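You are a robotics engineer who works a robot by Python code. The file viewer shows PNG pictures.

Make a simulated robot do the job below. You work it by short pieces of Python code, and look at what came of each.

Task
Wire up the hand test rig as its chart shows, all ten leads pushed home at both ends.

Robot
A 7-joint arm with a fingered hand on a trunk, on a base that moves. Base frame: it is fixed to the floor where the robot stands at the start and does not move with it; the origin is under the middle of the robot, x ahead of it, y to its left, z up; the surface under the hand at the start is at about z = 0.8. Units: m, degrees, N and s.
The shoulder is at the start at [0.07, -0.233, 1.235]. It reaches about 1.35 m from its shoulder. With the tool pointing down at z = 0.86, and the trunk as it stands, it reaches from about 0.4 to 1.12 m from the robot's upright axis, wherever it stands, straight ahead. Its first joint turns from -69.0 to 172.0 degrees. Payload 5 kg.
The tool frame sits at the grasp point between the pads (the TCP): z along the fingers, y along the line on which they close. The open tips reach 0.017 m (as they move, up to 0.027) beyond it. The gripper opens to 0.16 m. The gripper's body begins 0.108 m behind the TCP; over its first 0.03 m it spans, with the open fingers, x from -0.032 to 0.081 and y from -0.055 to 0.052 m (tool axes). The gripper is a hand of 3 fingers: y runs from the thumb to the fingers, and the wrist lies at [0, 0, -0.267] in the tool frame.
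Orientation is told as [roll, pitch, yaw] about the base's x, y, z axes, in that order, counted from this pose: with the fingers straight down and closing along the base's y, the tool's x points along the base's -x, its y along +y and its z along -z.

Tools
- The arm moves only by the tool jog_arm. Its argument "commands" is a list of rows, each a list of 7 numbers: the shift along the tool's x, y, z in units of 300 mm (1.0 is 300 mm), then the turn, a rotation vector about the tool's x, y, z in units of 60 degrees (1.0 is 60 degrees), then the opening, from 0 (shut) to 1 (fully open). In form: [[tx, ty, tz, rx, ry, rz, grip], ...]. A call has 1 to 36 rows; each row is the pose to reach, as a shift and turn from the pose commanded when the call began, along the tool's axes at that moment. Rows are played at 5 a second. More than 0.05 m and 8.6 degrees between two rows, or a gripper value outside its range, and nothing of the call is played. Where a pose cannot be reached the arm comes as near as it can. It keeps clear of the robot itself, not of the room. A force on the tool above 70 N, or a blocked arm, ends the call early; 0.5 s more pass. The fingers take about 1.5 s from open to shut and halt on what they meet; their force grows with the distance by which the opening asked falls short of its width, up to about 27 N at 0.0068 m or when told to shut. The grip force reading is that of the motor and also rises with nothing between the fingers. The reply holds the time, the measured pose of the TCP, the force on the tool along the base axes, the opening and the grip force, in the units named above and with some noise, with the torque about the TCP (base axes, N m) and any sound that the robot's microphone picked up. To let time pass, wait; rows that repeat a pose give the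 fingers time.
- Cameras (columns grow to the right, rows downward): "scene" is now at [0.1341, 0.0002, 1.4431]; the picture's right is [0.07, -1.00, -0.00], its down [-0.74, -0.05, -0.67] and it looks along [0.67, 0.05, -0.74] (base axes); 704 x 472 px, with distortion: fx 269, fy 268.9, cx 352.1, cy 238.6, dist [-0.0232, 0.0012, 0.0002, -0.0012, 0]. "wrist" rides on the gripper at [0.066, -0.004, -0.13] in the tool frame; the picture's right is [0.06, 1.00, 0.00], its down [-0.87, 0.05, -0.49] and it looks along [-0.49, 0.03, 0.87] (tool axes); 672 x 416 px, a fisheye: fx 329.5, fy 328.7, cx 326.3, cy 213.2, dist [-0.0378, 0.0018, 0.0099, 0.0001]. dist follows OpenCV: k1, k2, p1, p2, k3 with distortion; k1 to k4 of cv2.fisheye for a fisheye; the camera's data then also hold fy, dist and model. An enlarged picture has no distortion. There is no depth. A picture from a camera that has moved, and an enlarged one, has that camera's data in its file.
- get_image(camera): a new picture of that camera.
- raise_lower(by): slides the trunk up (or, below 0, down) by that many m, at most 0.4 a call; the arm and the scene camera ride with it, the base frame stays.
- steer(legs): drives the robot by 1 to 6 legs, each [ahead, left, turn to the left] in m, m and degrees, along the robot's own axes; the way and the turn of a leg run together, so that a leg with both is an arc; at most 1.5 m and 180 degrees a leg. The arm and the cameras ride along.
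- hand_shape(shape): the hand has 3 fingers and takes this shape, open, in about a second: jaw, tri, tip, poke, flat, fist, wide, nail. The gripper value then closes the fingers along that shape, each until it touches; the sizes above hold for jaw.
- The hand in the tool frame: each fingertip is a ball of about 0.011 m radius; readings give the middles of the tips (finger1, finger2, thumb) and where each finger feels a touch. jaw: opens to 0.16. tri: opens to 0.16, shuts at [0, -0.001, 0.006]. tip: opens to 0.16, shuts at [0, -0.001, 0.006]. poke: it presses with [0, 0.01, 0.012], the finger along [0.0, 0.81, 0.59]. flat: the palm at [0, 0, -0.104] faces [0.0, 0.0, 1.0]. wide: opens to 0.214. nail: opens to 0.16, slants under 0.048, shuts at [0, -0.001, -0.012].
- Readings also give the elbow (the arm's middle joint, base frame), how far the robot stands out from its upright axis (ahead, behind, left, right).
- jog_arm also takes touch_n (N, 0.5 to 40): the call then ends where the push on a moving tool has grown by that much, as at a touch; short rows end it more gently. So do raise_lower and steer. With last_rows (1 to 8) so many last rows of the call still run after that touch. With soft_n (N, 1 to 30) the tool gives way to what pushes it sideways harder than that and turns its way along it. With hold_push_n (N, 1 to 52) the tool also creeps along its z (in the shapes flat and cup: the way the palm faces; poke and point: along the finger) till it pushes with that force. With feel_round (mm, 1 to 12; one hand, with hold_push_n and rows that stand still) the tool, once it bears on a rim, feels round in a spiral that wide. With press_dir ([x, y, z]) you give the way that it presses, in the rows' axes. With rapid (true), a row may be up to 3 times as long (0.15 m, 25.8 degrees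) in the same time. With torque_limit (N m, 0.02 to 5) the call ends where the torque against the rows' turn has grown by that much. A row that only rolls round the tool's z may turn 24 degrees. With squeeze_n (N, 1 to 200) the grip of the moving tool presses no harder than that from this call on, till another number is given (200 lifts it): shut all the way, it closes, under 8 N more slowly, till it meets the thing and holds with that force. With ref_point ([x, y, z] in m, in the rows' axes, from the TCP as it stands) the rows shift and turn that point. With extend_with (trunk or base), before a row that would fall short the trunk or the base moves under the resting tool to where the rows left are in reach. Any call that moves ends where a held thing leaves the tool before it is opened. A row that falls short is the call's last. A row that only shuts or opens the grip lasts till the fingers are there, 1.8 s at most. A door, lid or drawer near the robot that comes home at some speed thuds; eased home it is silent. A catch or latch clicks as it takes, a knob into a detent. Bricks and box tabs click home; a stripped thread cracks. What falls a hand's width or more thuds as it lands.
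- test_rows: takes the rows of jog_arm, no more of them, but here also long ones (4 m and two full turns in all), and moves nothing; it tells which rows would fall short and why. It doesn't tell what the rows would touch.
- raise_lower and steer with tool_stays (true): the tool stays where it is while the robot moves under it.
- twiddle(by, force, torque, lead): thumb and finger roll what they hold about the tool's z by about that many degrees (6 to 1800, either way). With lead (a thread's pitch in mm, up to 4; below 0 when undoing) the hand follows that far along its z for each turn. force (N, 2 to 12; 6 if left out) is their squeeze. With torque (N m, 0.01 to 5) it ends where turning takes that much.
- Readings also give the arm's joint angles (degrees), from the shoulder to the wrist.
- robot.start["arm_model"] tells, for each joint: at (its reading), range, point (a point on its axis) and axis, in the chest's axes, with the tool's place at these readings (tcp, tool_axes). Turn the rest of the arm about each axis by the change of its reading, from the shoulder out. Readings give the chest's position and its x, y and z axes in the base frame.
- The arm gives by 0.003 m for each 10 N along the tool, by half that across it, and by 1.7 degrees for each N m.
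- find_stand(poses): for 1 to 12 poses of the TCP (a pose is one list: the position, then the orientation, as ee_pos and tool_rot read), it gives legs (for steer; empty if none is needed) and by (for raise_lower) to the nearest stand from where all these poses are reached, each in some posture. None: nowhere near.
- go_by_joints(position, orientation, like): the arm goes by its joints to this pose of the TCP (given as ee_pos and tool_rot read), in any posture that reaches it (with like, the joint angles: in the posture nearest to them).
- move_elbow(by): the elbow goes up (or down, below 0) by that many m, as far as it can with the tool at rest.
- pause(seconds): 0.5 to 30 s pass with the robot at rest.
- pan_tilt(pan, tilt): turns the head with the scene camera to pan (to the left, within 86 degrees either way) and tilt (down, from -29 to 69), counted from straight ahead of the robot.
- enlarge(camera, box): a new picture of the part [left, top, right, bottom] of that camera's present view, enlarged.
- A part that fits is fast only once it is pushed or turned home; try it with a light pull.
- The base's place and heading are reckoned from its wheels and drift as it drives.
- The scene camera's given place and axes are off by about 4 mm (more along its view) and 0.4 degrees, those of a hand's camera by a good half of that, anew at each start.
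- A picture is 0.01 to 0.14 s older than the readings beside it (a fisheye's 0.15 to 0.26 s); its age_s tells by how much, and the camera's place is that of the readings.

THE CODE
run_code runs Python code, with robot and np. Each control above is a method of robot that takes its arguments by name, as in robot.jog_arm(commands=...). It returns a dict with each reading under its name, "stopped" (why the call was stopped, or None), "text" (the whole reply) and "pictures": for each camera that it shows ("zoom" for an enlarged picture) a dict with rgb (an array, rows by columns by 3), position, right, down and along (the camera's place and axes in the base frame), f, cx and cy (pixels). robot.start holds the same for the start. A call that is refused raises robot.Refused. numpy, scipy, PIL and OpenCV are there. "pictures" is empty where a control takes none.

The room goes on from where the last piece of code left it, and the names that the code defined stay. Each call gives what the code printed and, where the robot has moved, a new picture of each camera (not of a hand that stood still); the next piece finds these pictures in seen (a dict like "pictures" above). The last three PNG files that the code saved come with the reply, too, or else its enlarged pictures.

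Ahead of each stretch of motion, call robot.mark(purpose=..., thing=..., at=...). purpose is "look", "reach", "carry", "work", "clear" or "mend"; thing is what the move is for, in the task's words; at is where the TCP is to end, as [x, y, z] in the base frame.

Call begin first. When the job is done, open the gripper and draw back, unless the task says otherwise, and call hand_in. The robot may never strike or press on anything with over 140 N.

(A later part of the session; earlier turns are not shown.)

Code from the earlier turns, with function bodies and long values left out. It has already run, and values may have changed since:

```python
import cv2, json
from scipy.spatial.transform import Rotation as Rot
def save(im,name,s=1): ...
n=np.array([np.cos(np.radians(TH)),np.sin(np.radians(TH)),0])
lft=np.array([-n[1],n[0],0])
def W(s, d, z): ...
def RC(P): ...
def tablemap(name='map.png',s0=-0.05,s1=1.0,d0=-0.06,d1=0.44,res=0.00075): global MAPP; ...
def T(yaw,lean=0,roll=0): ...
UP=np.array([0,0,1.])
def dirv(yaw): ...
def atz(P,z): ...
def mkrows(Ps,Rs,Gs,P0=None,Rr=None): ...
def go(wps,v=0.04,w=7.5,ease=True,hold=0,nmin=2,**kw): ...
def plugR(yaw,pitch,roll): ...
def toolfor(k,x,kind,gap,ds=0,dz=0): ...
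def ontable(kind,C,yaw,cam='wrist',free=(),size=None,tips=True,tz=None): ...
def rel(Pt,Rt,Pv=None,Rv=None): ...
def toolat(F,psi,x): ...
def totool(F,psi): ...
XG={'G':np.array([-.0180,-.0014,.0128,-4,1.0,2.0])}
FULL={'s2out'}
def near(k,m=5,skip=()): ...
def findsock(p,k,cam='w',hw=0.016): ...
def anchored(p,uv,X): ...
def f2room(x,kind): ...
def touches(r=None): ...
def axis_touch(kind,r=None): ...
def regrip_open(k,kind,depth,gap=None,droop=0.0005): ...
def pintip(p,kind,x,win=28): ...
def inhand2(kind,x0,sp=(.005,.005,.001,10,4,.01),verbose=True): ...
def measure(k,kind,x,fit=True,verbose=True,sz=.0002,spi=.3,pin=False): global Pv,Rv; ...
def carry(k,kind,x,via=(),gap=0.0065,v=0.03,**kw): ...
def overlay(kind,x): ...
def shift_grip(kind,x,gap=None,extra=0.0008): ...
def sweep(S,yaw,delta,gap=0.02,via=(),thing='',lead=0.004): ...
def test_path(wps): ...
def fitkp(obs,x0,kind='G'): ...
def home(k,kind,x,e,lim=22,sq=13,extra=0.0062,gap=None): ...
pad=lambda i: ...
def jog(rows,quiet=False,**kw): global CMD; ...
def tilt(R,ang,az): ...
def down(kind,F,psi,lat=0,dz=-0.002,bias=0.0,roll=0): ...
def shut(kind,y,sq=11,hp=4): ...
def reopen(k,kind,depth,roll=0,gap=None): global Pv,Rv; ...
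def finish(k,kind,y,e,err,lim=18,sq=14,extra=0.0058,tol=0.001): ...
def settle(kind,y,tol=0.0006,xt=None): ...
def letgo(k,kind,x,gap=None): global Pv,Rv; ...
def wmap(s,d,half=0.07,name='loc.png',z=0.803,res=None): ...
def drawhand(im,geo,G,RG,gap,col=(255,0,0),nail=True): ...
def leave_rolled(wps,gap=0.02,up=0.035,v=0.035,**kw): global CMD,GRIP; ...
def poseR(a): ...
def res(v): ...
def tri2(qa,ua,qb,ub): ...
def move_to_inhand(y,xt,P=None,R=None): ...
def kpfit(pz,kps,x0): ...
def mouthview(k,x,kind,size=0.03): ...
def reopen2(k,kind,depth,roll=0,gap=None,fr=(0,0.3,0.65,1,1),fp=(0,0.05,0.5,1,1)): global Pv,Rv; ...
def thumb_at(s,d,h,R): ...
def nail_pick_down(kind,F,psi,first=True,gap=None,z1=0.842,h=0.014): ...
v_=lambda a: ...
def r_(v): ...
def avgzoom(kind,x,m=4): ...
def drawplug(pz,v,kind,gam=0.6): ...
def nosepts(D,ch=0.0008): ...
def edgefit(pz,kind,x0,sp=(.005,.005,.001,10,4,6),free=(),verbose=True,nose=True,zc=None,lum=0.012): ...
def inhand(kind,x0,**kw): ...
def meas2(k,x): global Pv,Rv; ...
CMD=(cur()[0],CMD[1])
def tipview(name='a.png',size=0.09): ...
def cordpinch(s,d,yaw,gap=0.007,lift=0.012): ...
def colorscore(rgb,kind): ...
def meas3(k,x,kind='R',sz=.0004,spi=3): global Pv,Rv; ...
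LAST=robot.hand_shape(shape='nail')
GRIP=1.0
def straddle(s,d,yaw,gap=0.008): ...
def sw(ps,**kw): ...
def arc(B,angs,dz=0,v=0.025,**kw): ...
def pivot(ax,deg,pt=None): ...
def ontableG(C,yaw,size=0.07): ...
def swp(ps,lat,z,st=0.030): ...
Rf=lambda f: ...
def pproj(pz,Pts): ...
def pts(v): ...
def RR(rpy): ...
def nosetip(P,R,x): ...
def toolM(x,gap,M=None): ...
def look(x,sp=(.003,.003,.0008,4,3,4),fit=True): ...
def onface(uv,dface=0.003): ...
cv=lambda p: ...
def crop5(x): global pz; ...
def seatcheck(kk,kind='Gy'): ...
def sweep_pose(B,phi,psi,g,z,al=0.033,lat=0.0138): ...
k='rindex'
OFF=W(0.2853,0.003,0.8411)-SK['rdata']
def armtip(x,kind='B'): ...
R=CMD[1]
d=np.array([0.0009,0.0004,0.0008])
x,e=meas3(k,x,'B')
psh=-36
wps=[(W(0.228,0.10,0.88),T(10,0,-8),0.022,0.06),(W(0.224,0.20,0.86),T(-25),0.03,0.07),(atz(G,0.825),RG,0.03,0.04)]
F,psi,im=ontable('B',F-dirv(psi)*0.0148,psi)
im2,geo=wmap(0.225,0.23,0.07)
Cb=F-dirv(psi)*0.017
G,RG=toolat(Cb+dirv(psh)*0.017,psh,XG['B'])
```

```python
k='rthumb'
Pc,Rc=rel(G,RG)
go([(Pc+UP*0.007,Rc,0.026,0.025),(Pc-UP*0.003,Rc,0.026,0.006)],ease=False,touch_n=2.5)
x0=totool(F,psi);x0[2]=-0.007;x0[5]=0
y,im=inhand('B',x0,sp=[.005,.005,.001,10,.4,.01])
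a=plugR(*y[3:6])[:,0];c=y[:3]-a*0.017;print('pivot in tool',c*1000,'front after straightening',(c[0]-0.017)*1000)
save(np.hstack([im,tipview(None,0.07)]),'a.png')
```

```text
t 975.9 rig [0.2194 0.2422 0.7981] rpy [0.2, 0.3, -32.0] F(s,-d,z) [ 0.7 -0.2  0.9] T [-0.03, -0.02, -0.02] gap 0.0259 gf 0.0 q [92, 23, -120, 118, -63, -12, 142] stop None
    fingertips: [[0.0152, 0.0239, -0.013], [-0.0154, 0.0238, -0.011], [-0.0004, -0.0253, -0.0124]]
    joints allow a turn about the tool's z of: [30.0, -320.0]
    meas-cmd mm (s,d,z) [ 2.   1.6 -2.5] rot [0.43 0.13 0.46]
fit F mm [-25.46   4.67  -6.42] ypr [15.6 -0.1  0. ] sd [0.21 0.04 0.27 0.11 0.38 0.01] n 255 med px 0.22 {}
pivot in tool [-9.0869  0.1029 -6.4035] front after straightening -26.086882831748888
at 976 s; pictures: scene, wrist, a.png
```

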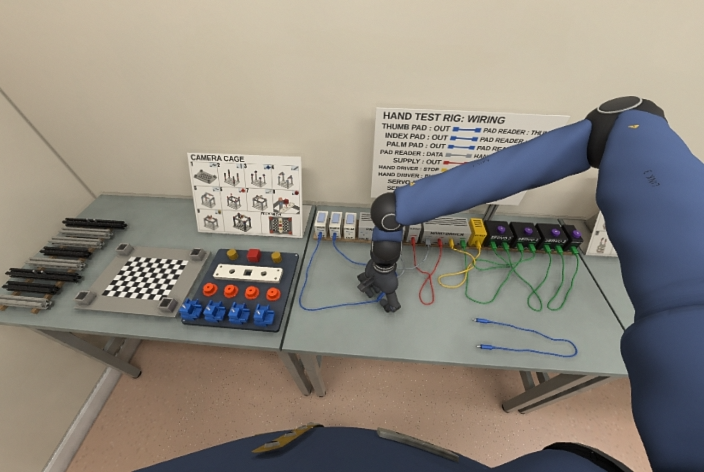

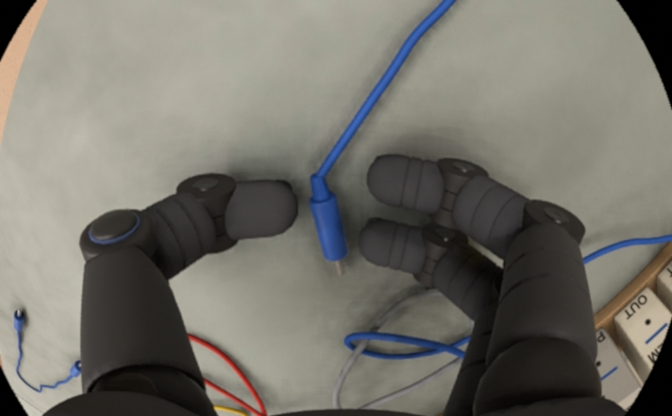

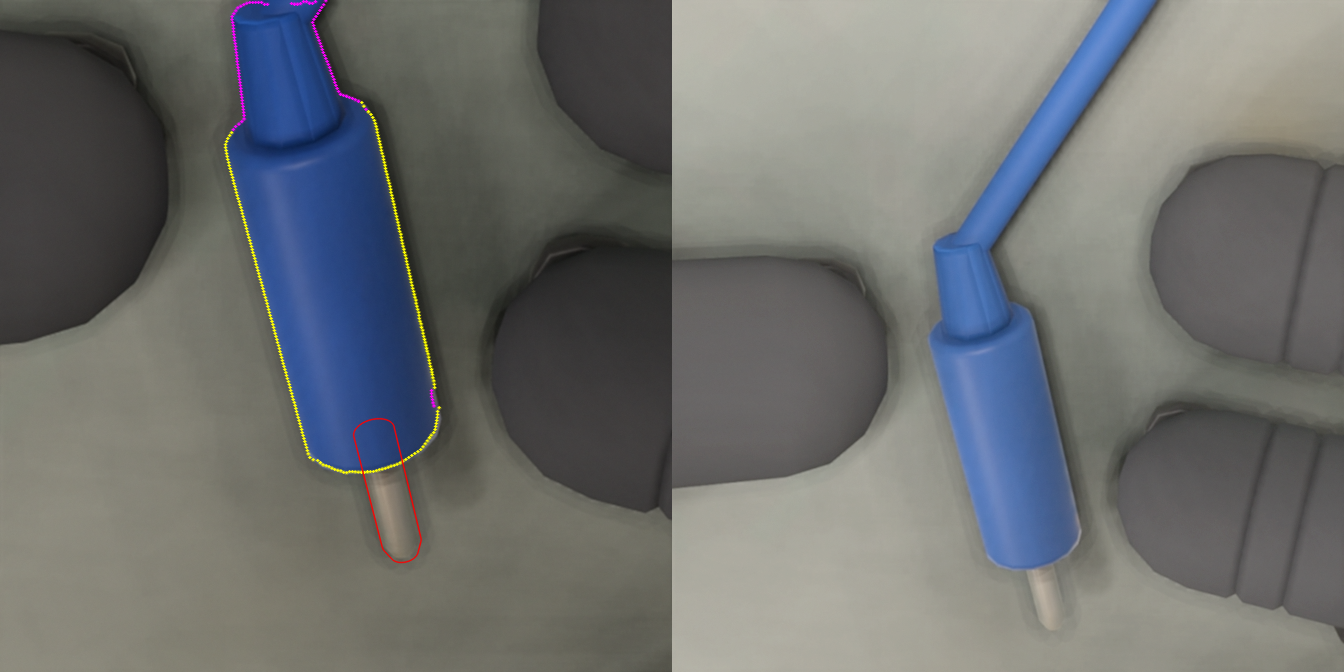

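```python
R=CMD[1];P1=CMD[0]+R@np.array([-0.003,-0.001,0])
jog(mkrows([P1]*2,[R]*2,[GRIP]*2),hold_push_n=2,quiet=True)
y=np.array([-.0245,-.001,-.0071,-3,0,0])
y,im=shut('B',y,sq=8,hp=3.5)
print(y)
if -0.0268<y[0]<-0.0228:
    robot.mark(purpose='carry',thing='thumb lead plug to PAD READER THUMB',at=list(W(0.204,0.045,0.835)))
    go([(CMD[0]+UP*0.010,CMD[1],None)],v=0.015,hold=2)
    y,im=inhand2('B',y,sp=(.004,.004,.001,8,5,.01))
save(np.hstack([im,tipview(None,0.07)]),'a.png');print(y)
```

```text
t 978.0 rig [0.2215 0.2405 0.7983] rpy [0.3, 0.3, -32.0] F(s,-d,z) [-0.8  0.2  4. ] T [0.0, 0.04, 0.0] gap 0.0055 gf 7.9 q [92, 24, -120, 118, -63, -12, 141] stop None
    mean force: [0.37, 0.26, 4.27]
    fingertips: [[0.0149, 0.0118, -0.0117], [-0.0153, 0.011, -0.0116], [0.0005, -0.0156, -0.0124]]
    touch: [[0.0146, 0.0072, -0.0045], [-0.0136, 0.0059, -0.0055], [-0.0013, -0.0083, -0.0094]]
    joints allow a turn about the tool's z of: [30.0, -320.0]
    meas-cmd mm (s,d,z) [0. 0. 0.] rot [0. 0. 0.]
fit F mm [-25.89  -4.89  -6.95] ypr [-8.8  0.2  0. ] sd [0.38 0.06 0.48 0.25 0.96 0.01] n 102 med px 0.43 {}
[-0.0259 -0.0049 -0.0069 -8.7942  0.2076  0.    ]
t 978.9 rig [0.2228 0.2407 0.8072] rpy [0.2, 0.2, -32.1] F(s,-d,z) [ 0.3 -0.4  0.6] T [-0.01, 0.01, 0.0] gap 0.0046 gf 7.9 q [92, 24, -120, 119, -63, -12, 142] stop None
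    mean force: [0.3, 0.47, 0.09]
    fingertips: [[0.0149, 0.0118, -0.0117], [-0.0153, 0.011, -0.0116], [0.0, -0.0151, -0.0129]]
    touch: [[0.0134, 0.0041, -0.0086], [-0.0144, 0.0035, -0.009], [-0.0013, -0.0051, -0.0105]]
    joints allow a turn about the tool's z of: [30.0, -320.0]
    meas-cmd mm (s,d,z) [ 1.3  0.2 -1.1] rot [-0.14 -0.03 -0.1 ]
pin [300. 536.] pred [289. 532.] q 1.62
fit F mm [-23.92  -4.38  -9.1 ] ypr [-7.4  3.2 -0. ] sd [0.57 0.05 0.72 0.19 0.45 0.01] n 82 med px 1.45 {}
[-0.0239 -0.0044 -0.0091 -7.4234  3.1941 -0.    ]
at 979 s; pictures: scene, wrist, a.png
```

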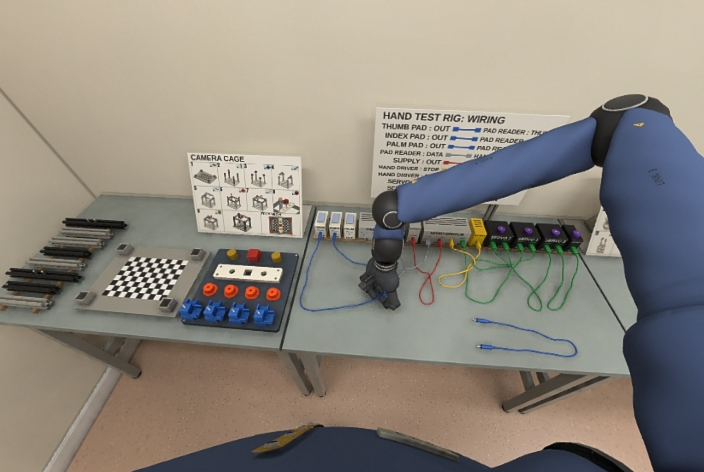

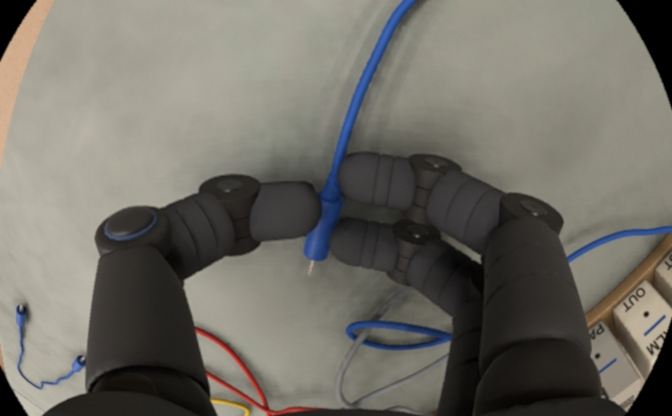

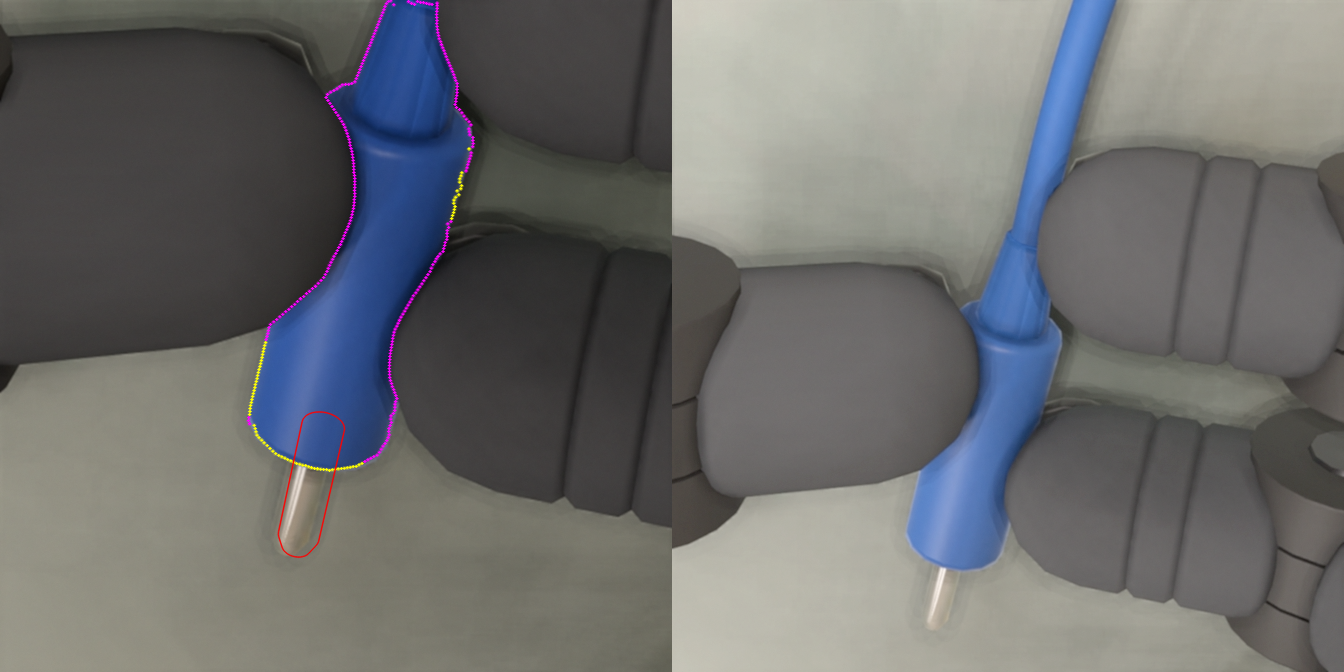

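```python
x,im=inhand('B',np.array([-.0262,-.0049,-.0065,-8.8,0.5,0]),sp=[.003,.003,.0003,4,2,.01]);x[5]=18
Pt,Rt=toolfor(k,x,'B',0.007);Pt=Pt+OFF-UP*0.001
print(RC(Pt),Rot.from_matrix(Rt@T(0).T).as_euler('xyz',degrees=True))
wps=[(W(0.219,0.228,0.842),T(-24),None,0.06),(W(0.205,0.165,0.874),T(3,0,-8),None,0.09),(W(0.198,0.10,0.864),T(23,0,-16),None,0.08),(Pt-n*0.015+UP*0.004,Rt,None,0.06),(Pt,Rt,None,0.025)]
go(wps,v=0.09,w=8.2,hold=3)
x,e,im=measure(k,'B',x,pin=True,sz=.0005)
save(np.hstack([im,mouthview(k,x,'B',0.035)[:,672:]]),'a.png');armtip(x)
```

```text
fit F mm [-26.08  -4.82  -6.42] ypr [-9.3  1.   0. ] sd [0.27 0.06 0.29 0.36 1.7  0.01] n 105 med px 0.53 {}
[0.203  0.0504 0.8334] [-17.9216   1.9548  26.4075]
t 981.8 rig [0.2023 0.0525 0.8334] rpy [-18.0, 1.8, 26.2] F(s,-d,z) [ 0.1 -0.3 -0.3] T [0.02, 0.02, 0.03] gap 0.0046 gf 8.0 q [100, 4, -128, 90, -70, 7, 74] stop None
    mean force: [0.03, 0.11, -0.11]
    fingertips: [[0.0149, 0.0118, -0.0117], [-0.0153, 0.011, -0.0116], [0.0, -0.0151, -0.0129]]
    touch: [[0.0129, 0.0045, -0.0077], [-0.0142, 0.0029, -0.0091], [-0.0007, -0.0061, -0.0102]]
    joints allow a turn about the tool's z of: [100.0, -250.0]
    meas-cmd mm (s,d,z) [-0.7  2.1 -0. ] rot [-0.   -0.17 -0.2 ]
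  seen rthumb bar:rthumb rpalm bar:rpalm bar:ddata | shift [ 1.1 -0.6  0.2] res 0.7
pin [286. 534.] pred [286. 537.] q 2.47
fit F mm [-25.63  -4.79  -6.59] ypr [-9.   2.5 18. ] sd [0.27 0.03 0.34 0.14 0.41 0.01] n 123 med px 0.43 {}
nose tip off socket (s,gap,z) mm [0.77 9.57 1.36] plug ypr [-0.5  1.4 -0.1] | body gap if level with socket 22.26
by the arm: tip - mouth [-0.5  9.5 -1.1]
at 982 s; pictures: scene, wrist, a.png
```

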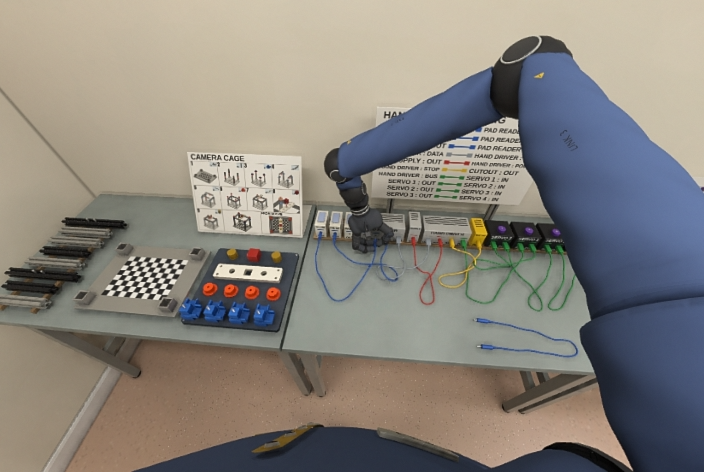

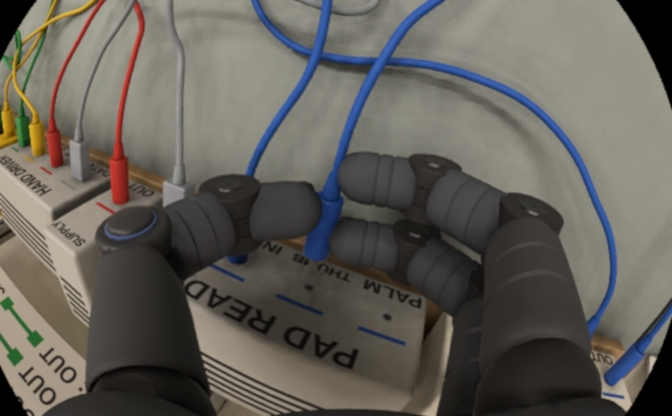

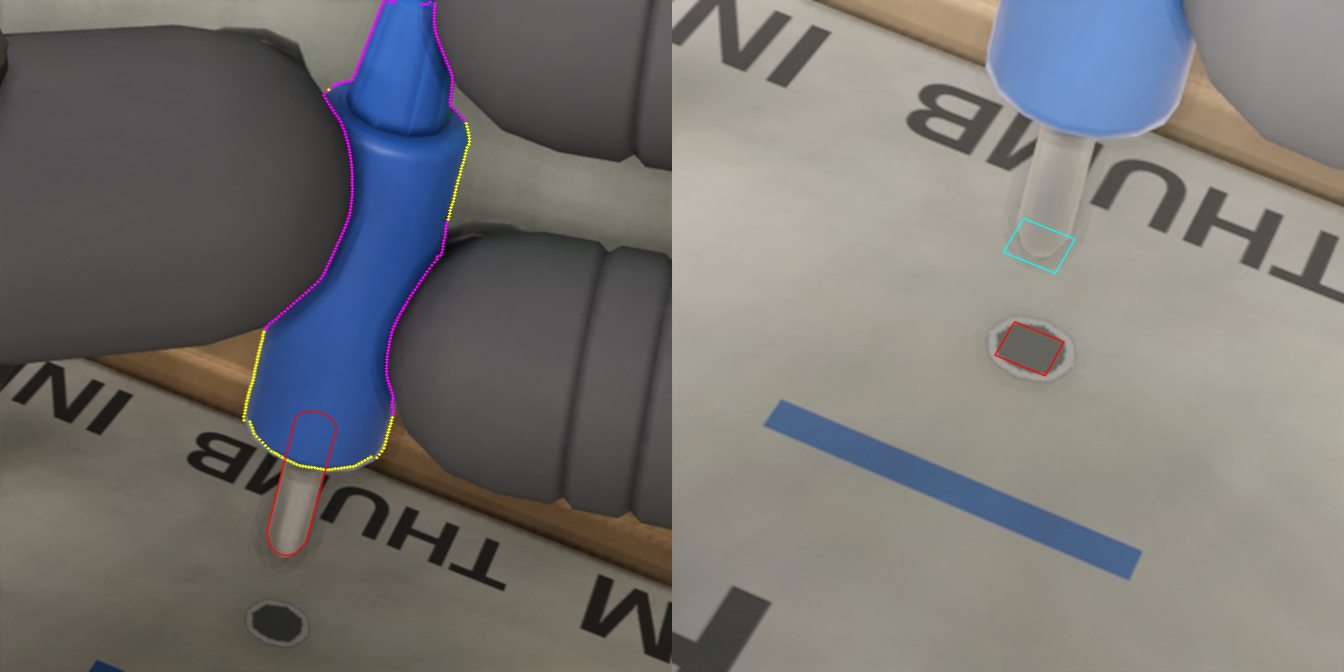

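```python
go([(CMD[0]+n*0.0062+lft*0.0003,CMD[1],None)],v=0.01,hold=3,touch_n=2.5)
x,e,im=measure(k,'B',x,pin=True,sz=.0003)
save(np.hstack([im,mouthview(k,x,'B',0.025)[:,:672]]),'a.png');armtip(x)
```

```text
t 983.0 rig [0.2037 0.0464 0.834 ] rpy [-18.0, 1.8, 26.2] F(s,-d,z) [ 0.  -0.5  0.1] T [0.03, 0.02, 0.01] gap 0.0046 gf 7.7 q [100, 4, -128, 89, -70, 7, 73] stop None
    mean force: [0.04, -0.09, -0.17]
    fingertips: [[0.0149, 0.0118, -0.0117], [-0.0153, 0.011, -0.0116], [0.0, -0.0151, -0.0129]]
    touch: [[0.0126, 0.004, -0.0077], [-0.0141, 0.003, -0.0095], [-0.0006, -0.0062, -0.0095]]
    joints allow a turn about the tool's z of: [100.0, -250.0]
    meas-cmd mm (s,d,z) [1.  2.2 0.6] rot [-0.   -0.17 -0.2 ]
  seen rthumb bar:rthumb rpalm bar:rpalm bar:supply bar:ddata | shift [ 3.2 -2.3  0.5] res 0.8
pin [285. 546.] pred [286. 545.] q 2.86
fit F mm [-25.77  -4.82  -6.57] ypr [-9.2  1.9 18. ] sd [0.22 0.04 0.27 0.14 0.41 0.01] n 112 med px 0.61 {}
nose tip off socket (s,gap,z) mm [0.63 3.19 1.7 ] plug ypr [-0.4  0.8  0. ] | body gap if level with socket 15.74
by the arm: tip - mouth [ 0.9  3.3 -0.4]
at 983 s; pictures: scene, wrist, a.png
```

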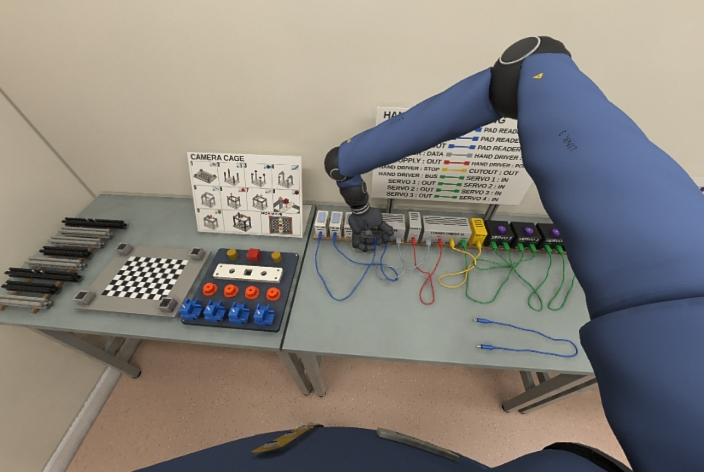

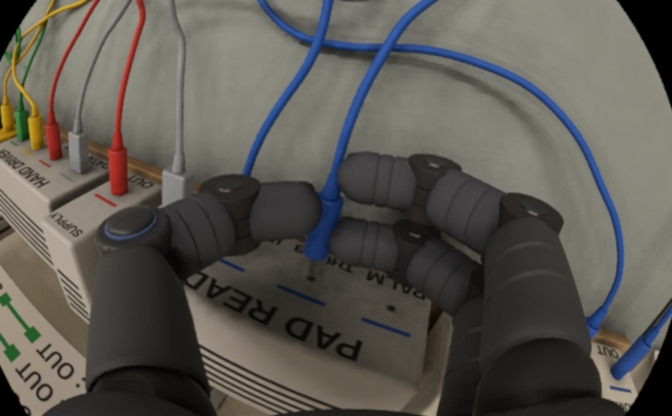

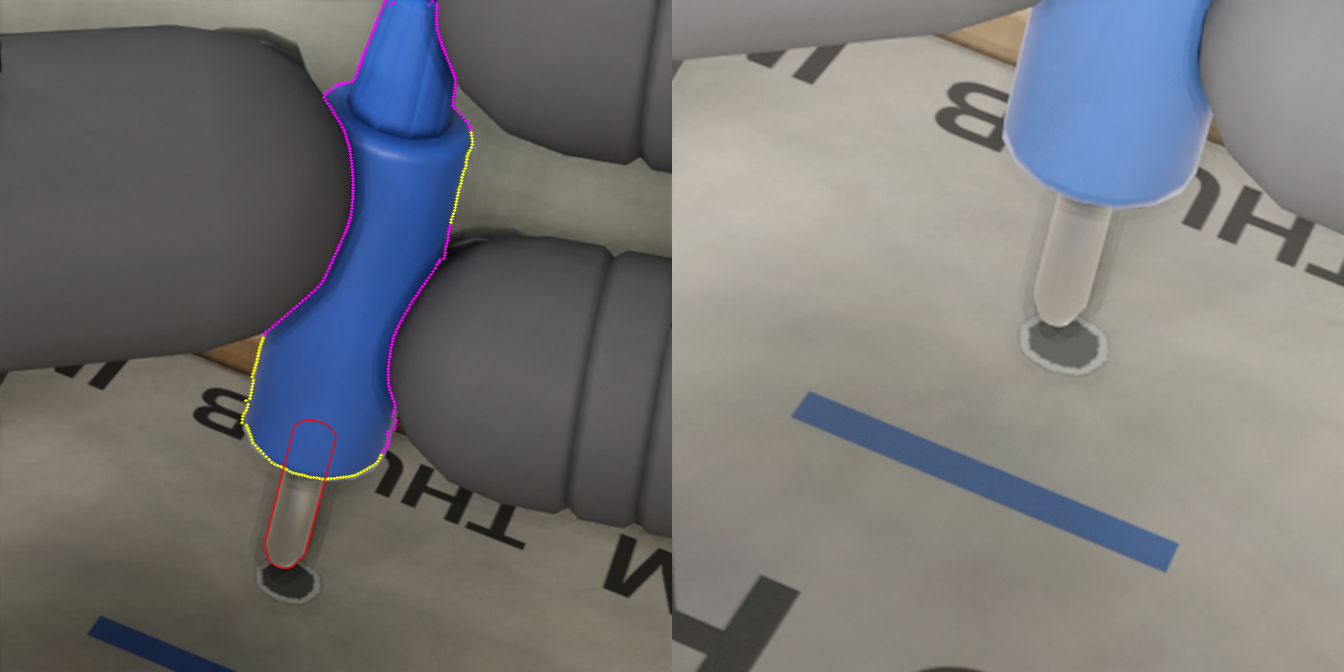

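```python
robot.mark(purpose='work',thing='thumb lead plug into PAD READER THUMB',at=list(CMD[0]+n*0.017))
Ps=CMD[0].copy();P1=CMD[0]+lft*0.0005-UP*0.0008
go([(P1+n*0.0015,CMD[1],None),(P1+n*0.011,CMD[1],None)],v=0.004,ease=False,touch_n=3.5,hold=2,nmin=1)
print('advanced',(CMD[0]-Ps)@n)
x,e,im=measure(k,'B',x,sz=.0004,spi=2)
save(np.hstack([im,mouthview(k,x,'B',0.025)[:,:672]]),'a.png');armtip(x)
```

```text
t 984.3 rig [0.2035 0.0387 0.8321] rpy [-18.0, 1.8, 26.2] F(s,-d,z) [-0.3  2.1  0.1] T [-0.02, -0.02, -0.03] gap 0.004 gf 4.8 q [99, 4, -128, 88, -71, 7, 72] stop stopped in row 4: the force on the tool changed by as much as was asked; the commanded pose now lies on the row's line, as far along as the tool got
    fingertips: [[0.0149, 0.0118, -0.0117], [-0.0153, 0.011, -0.0116], [0.0, -0.0151, -0.0129]]
    touch: [[0.012, 0.0038, -0.0072], [-0.0138, 0.0028, -0.0095], [-0.0021, -0.0051, -0.0094]]
    joints allow a turn about the tool's z of: [100.0, -250.0]
    stopped in row 4: the force on the tool changed by as much as was asked; the commanded pose now lies on the row's line, as far along as the tool got
    meas-cmd mm (s,d,z) [ 1.4  0.  -0.5] rot [-0.   -0.17 -0.2 ]
advanced 0.005566662722213836
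  seen bar:rthumb rpalm bar:rpalm bar:supply bar:ddata | shift [ 1.4 -2.  -1. ] res 0.9
fit F mm [-26.33  -4.52  -6.45] ypr [-8.3  2.4 18. ] sd [0.34 0.06 0.39 0.32 1.69 0.01] n 100 med px 0.58 {}
nose tip off socket (s,gap,z) mm [-0.34 -5.44 -0.22] plug ypr [ 0.3  1.3 -0.1] | body gap if level with socket 8.48
by the arm: tip - mouth [ 0.1 -4.9 -2.7]
at 984 s; pictures: scene, wrist, a.png
```

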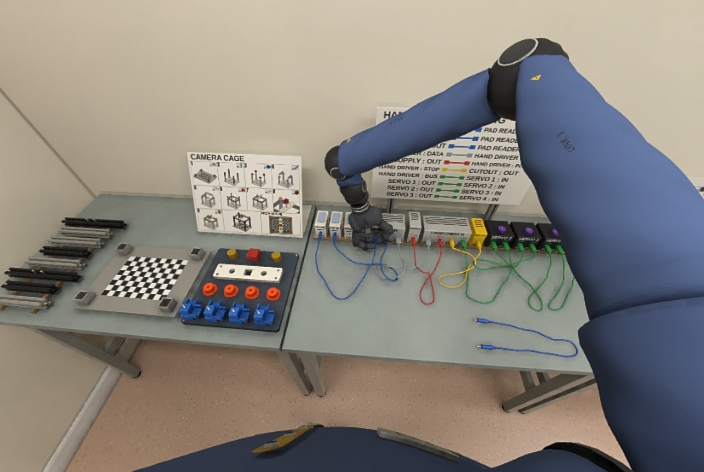

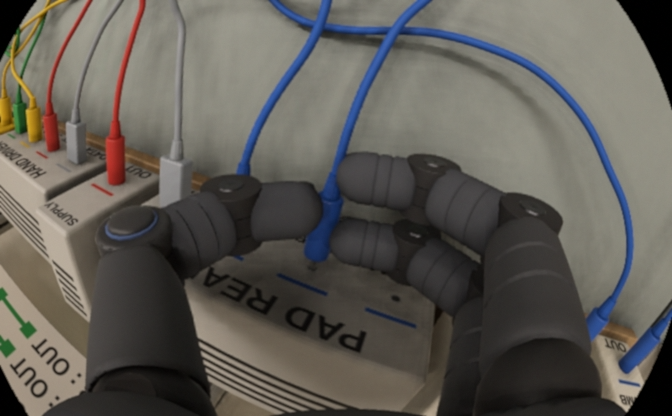

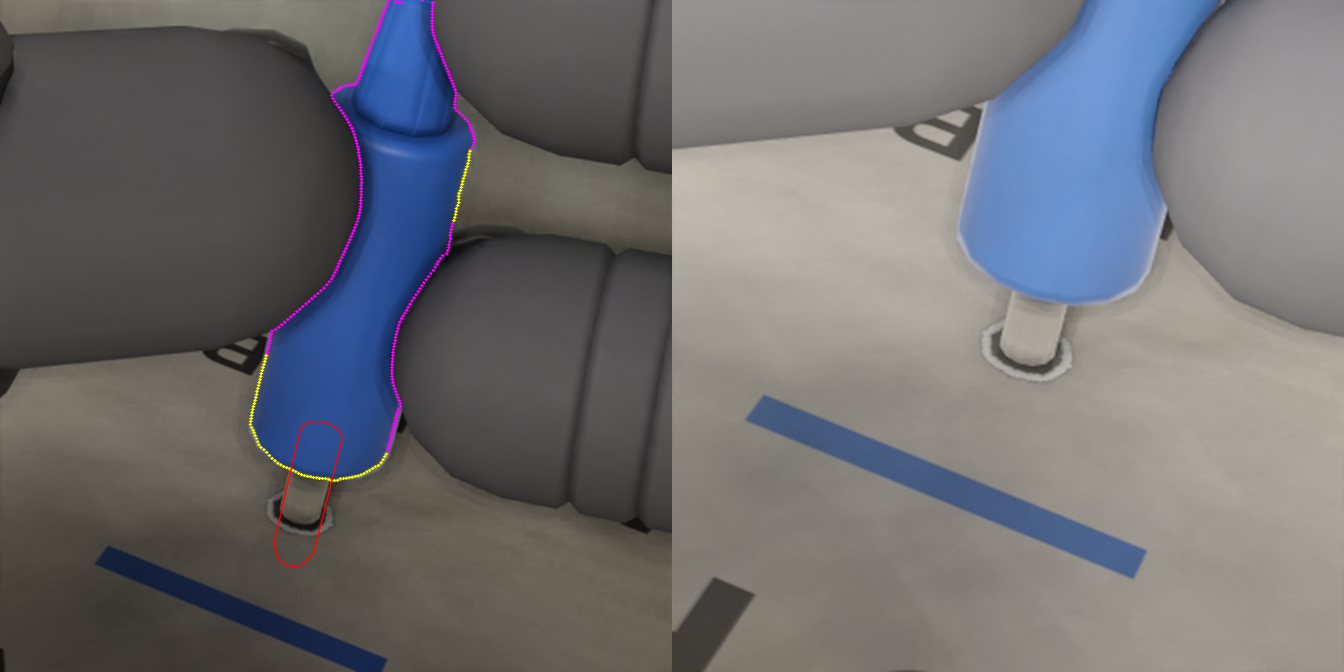

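```python
Ps=CMD[0].copy()
jog(mkrows([CMD[0]],[CMD[1]],[0]),squeeze_n=14,quiet=True) if LAST['grasp_force']<6 else None
go([(CMD[0]+n*0.016,CMD[1],None)],v=0.006,ease=False,touch_n=16,squeeze_n=14,hold=2)
print('advanced',(CMD[0]-Ps)@n)
x,e=meas3(k,x,'B',sz=.0006)
```

```text
t 986.2 rig [0.2029 0.0287 0.8335] rpy [-17.9, 2.1, 26.1] F(s,-d,z) [ 1.4 -2.9  2.6] T [0.03, -0.02, -0.08] gap 0.0023 gf 14.6 q [99, 4, -128, 86, -71, 8, 71] stop stopped in row 4: the force on the tool changed by as much as was asked; the commanded pose now lies on the row's line, as far along as the tool got
    fingertips: [[0.0145, 0.0124, -0.0108], [-0.0154, 0.01, -0.011], [0.0, -0.0151, -0.0129]]
    touch: [[0.0164, 0.0041, -0.0036], [-0.0118, 0.003, -0.0058], [-0.0041, -0.0073, -0.0053]]
    joints allow a turn about the tool's z of: [100.0, -250.0]
    stopped in row 4: the force on the tool changed by as much as was asked; the commanded pose now lies on the row's line, as far along as the tool got
    meas-cmd mm (s,d,z) [0.9 0.  0.9] rot [-0.04  0.14 -0.31]
advanced 0.009966612082250732
  seen bar:rthumb bar:supply bar:ddata | shift [ 2.3 -1.2 -0.1] res 0.1
fit F mm [-19.59  -3.71  -5.77] ypr [-8.4 -1.5 18. ] sd [0.41 0.15 0.49 0.36 2.26 0.01] n 79 med px 0.53 {}
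nose tip off socket (s,gap,z) mm [-0.12 -6.97  0.57] plug ypr [ 1.3 -2.   0. ] | body gap if level with socket 6.96
at 986 s; pictures: scene, wrist, a.png
```

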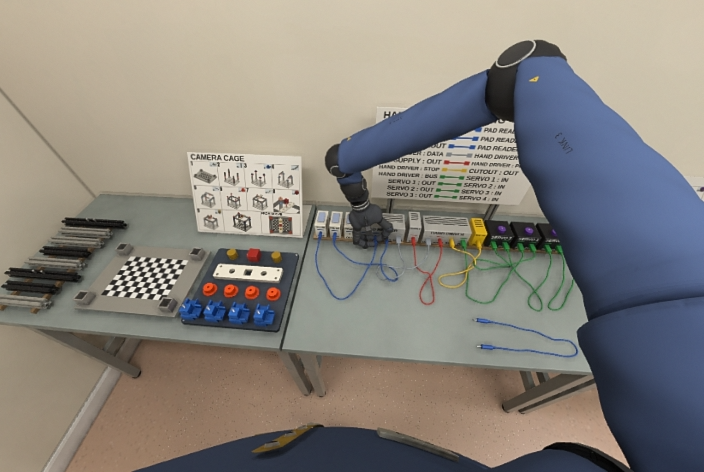

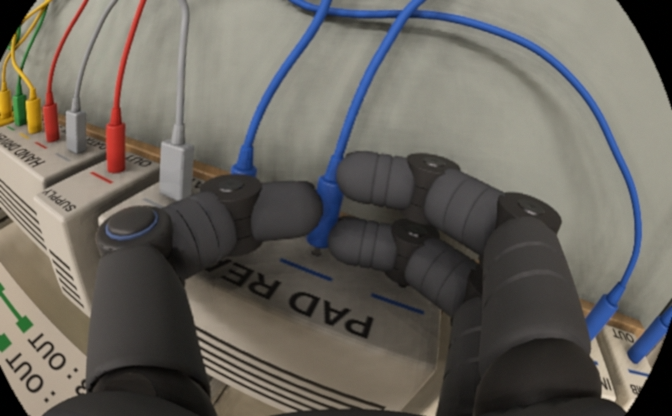

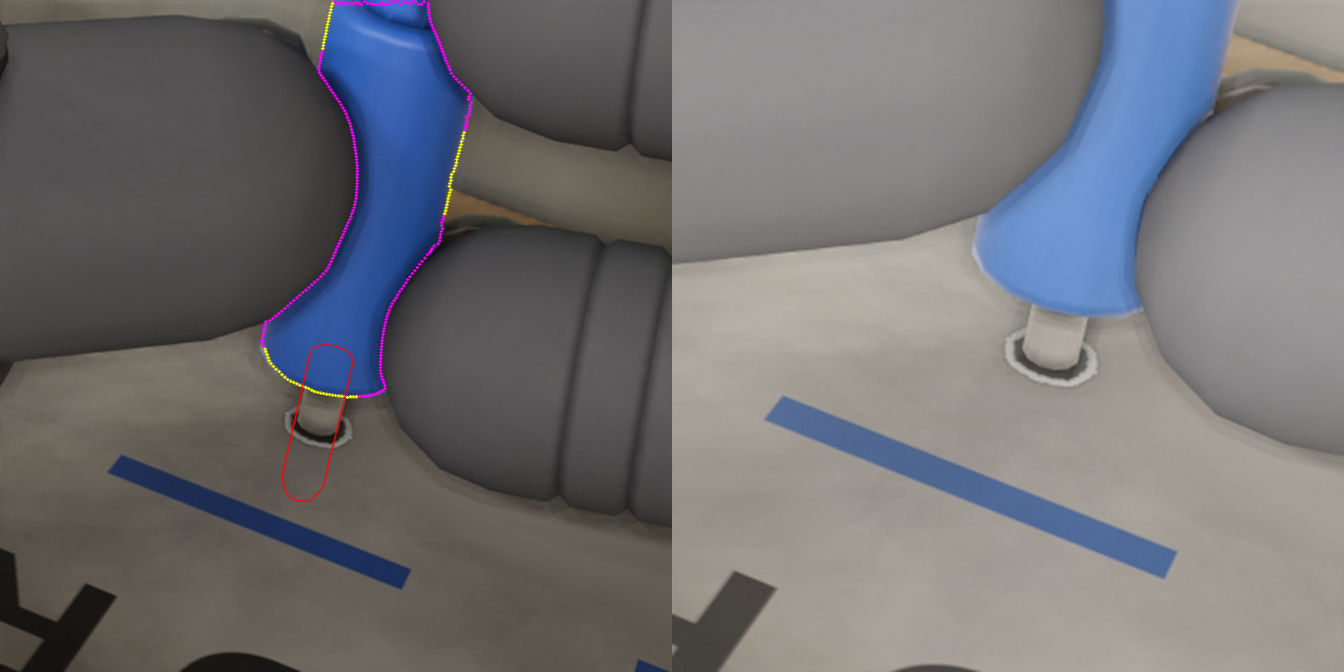

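```python
y,e,err,im=reopen2(k,'B',0.007,roll=23,fr=(0,0,.4,.8,1,1,1),fp=(0,0,.5,.9,1,1,1))
save(np.hstack([im,mouthview(k,y,'B',0.035)[:,:672]]),'a.png')
```

```text
t 988.6 rig [0.2053 0.0368 0.8272] rpy [-22.9, 2.5, 23.2] F(s,-d,z) [0.7 1.  0.1] T [-0.01, 0.02, 0.03] gap 0.0145 gf 0.1 q [98, 1, -130, 84, -75, 9, 74] stop None
    mean force: [0.37, -0.06, 0.13]
    fingertips: [[0.0156, 0.0189, -0.0114], [-0.0149, 0.0183, -0.0118], [0.0001, -0.0197, -0.0124]]
    joints allow a turn about the tool's z of: [100.0, -250.0]
    meas-cmd mm (s,d,z) [-0.2  1.1 -0.6] rot [-0.01  0.03 -0.31]
  seen bar:rthumb rpalm bar:rpalm bar:supply bar:ddata | shift [ 1.7 -1.5  0.2] res 0.9
fit F mm [-26.05  -3.44 -12.45] ypr [-6.5 -1.9 23. ] sd [0.19 0.03 0.23 0.14 0.85 0.01] n 256 med px 0.32 {}
nose tip off socket (s,gap,z) mm [-0.39 -7.03  0.82] plug ypr [ 0.7 -1.8 -0. ] | body gap if level with socket 6.66
front on the true axis [-26.   -3.5 -12.7] wanted [-26.2  -2.8 -12.2]
at 989 s; pictures: scene, wrist, a.png
```

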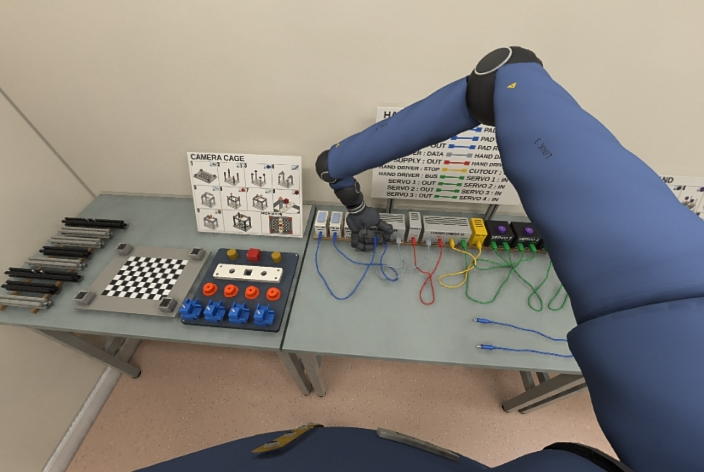

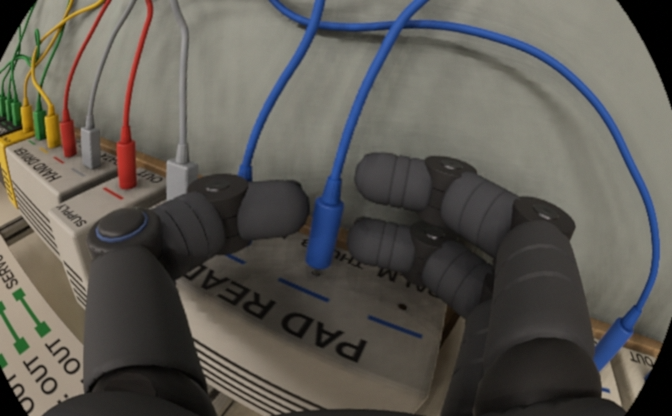

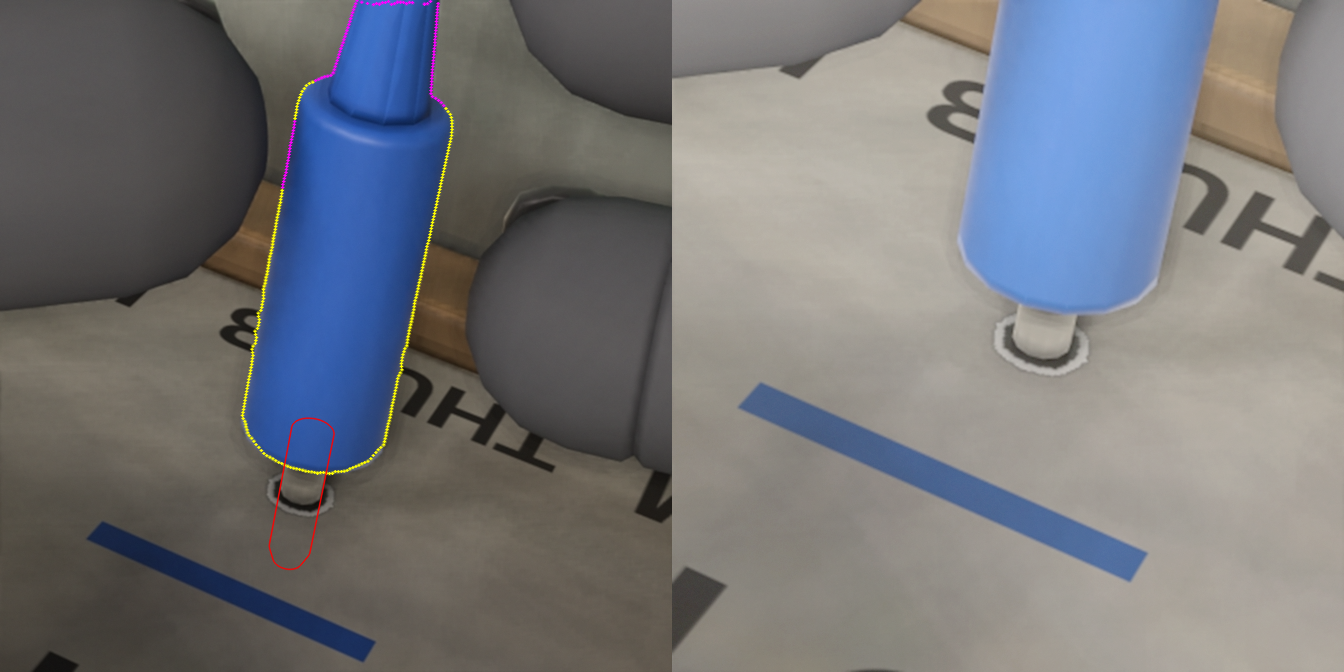

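```python
R=CMD[1];d=np.array([0.0006,-0.0005,0.0])
jog(mkrows([CMD[0]+R@d]*3,[R]*3,[GRIP,0,0]),squeeze_n=16,quiet=True)
go([(CMD[0]+n*0.016,CMD[1],None)],v=0.005,ease=False,touch_n=17,hold=2)
x=np.array([-.026,-.0028,-.012,-6.5,-1.5,23])
x,e=meas3(k,x,'B')
```

```text
t 991.4 rig [0.2065 0.0294 0.828 ] rpy [-22.9, 2.5, 23.3] F(s,-d,z) [ 0.4 -3.6  0.6] T [0.03, -0.06, -0.03] gap 0.004 gf 16.1 q [98, 1, -129, 83, -75, 9, 73] stop stopped in row 5: the force on the tool changed by as much as was asked; the commanded pose now lies on the row's line, as far along as the tool got
    fingertips: [[0.0146, 0.0124, -0.012], [-0.0155, 0.0136, -0.0106], [0.0002, -0.0154, -0.0132]]
    touch: [[0.0131, 0.0046, -0.011], [-0.0141, 0.0046, -0.0112], [-0.0013, -0.006, -0.0116]]
    joints allow a turn about the tool's z of: [100.0, -250.0]
    heard: snap
    stopped in row 5: the force on the tool changed by as much as was asked; the commanded pose now lies on the row's line, as far along as the tool got
    meas-cmd mm (s,d,z) [ 0.4  0.  -0. ] rot [-0.01  0.03 -0.21]
  seen bar:rthumb bar:supply bar:ddata bar:power | shift [ 1.8 -2.  -1.3] res 0.3
fit F mm [-26.55  -2.61 -12.21] ypr [-6.4  0.3 23. ] sd [0.31 0.05 0.33 0.28 1.6  0.01] n 127 med px 0.44 {}
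nose tip off socket (s,gap,z) mm [  0.15 -14.18  -0.23] plug ypr [-0.1  0.3 -0.1] | body gap if level with socket -0.05
at 991 s; pictures: scene, wrist, a.png
```

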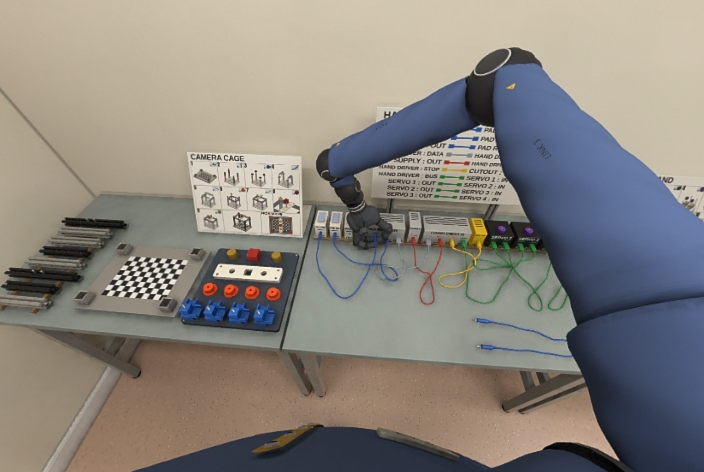

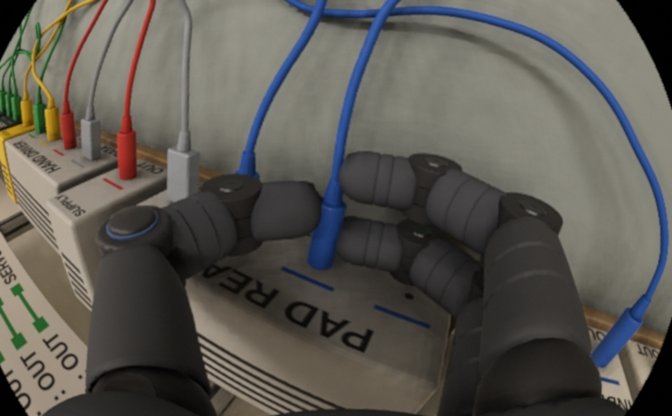

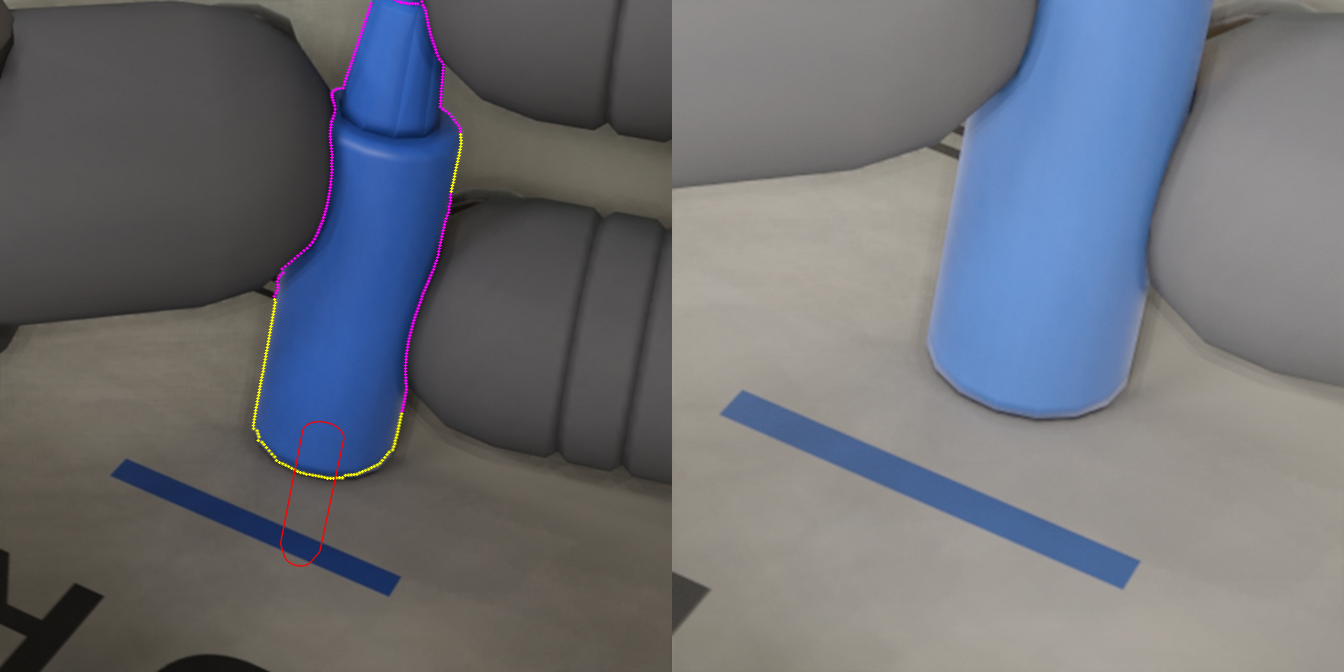

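```python
FULL.add('rthumb') if isinstance(FULL,set) else FULL.append('rthumb')
F,psi,im=ontable('B',W(0.536,0.292,0.807),101,cam='scene')
F2,psi2,im_=ontable('B',W(0.53,0.371,0.807),105,cam='scene')
G,RG=toolat(F,psi,XG['B']);print(RC(G))
robot.mark(purpose='clear',thing='thumb lead plug in PAD READER THUMB',at=list(W(0.195,0.05,0.875)))
wps=[(W(0.23,0.10,0.895),T(30,0,-10),0.02,0.07),(W(0.45,0.25,0.885),T(85),0.026,0.11),(atz(G,0.84),RG,0.026,0.07),(atz(G,0.822),RG,0.024,0.035),(atz(G,0.822),RG,0.024,0.035)]
leave_rolled(wps,gap=0.0165,up=0.04,v=0.1)
robot.mark(purpose='reach',thing='first plug of the palm lead',at=list(G))
F,psi,im=ontable('B',F-dirv(psi)*0.0148,psi)
save(im,'a.png')
```

```text
B scene F rig [0.5189 0.2919 0.8068] yaw 102.9 []
B scene F rig [0.5134 0.3721 0.8068] yaw 106.2 []
[0.5434 0.2931 0.7997]
t 996.2 rig [0.5436 0.2928 0.8205] rpy [0.0, 0.1, 106.5] F(s,-d,z) [-0.1  0.3 -0.5] T [-0.02, -0.01, 0.0] gap 0.0249 gf 0.1 q [97, 63, -124, 128, -65, -15, -28] stop None
    fingertips: [[0.0149, 0.0222, -0.0117], [-0.0149, 0.023, -0.0114], [-0.0003, -0.0255, -0.0137]]
    joints allow a turn about the tool's z of: [200.0, -140.0]
    meas-cmd mm (s,d,z) [ 0.2 -0.2 -1.5] rot [-0.1  -0.03 -0.4 ]
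B wrist F rig [0.5194 0.2933 0.8069] yaw 103.2 []
at 996 s; pictures: scene, wrist, a.png
```

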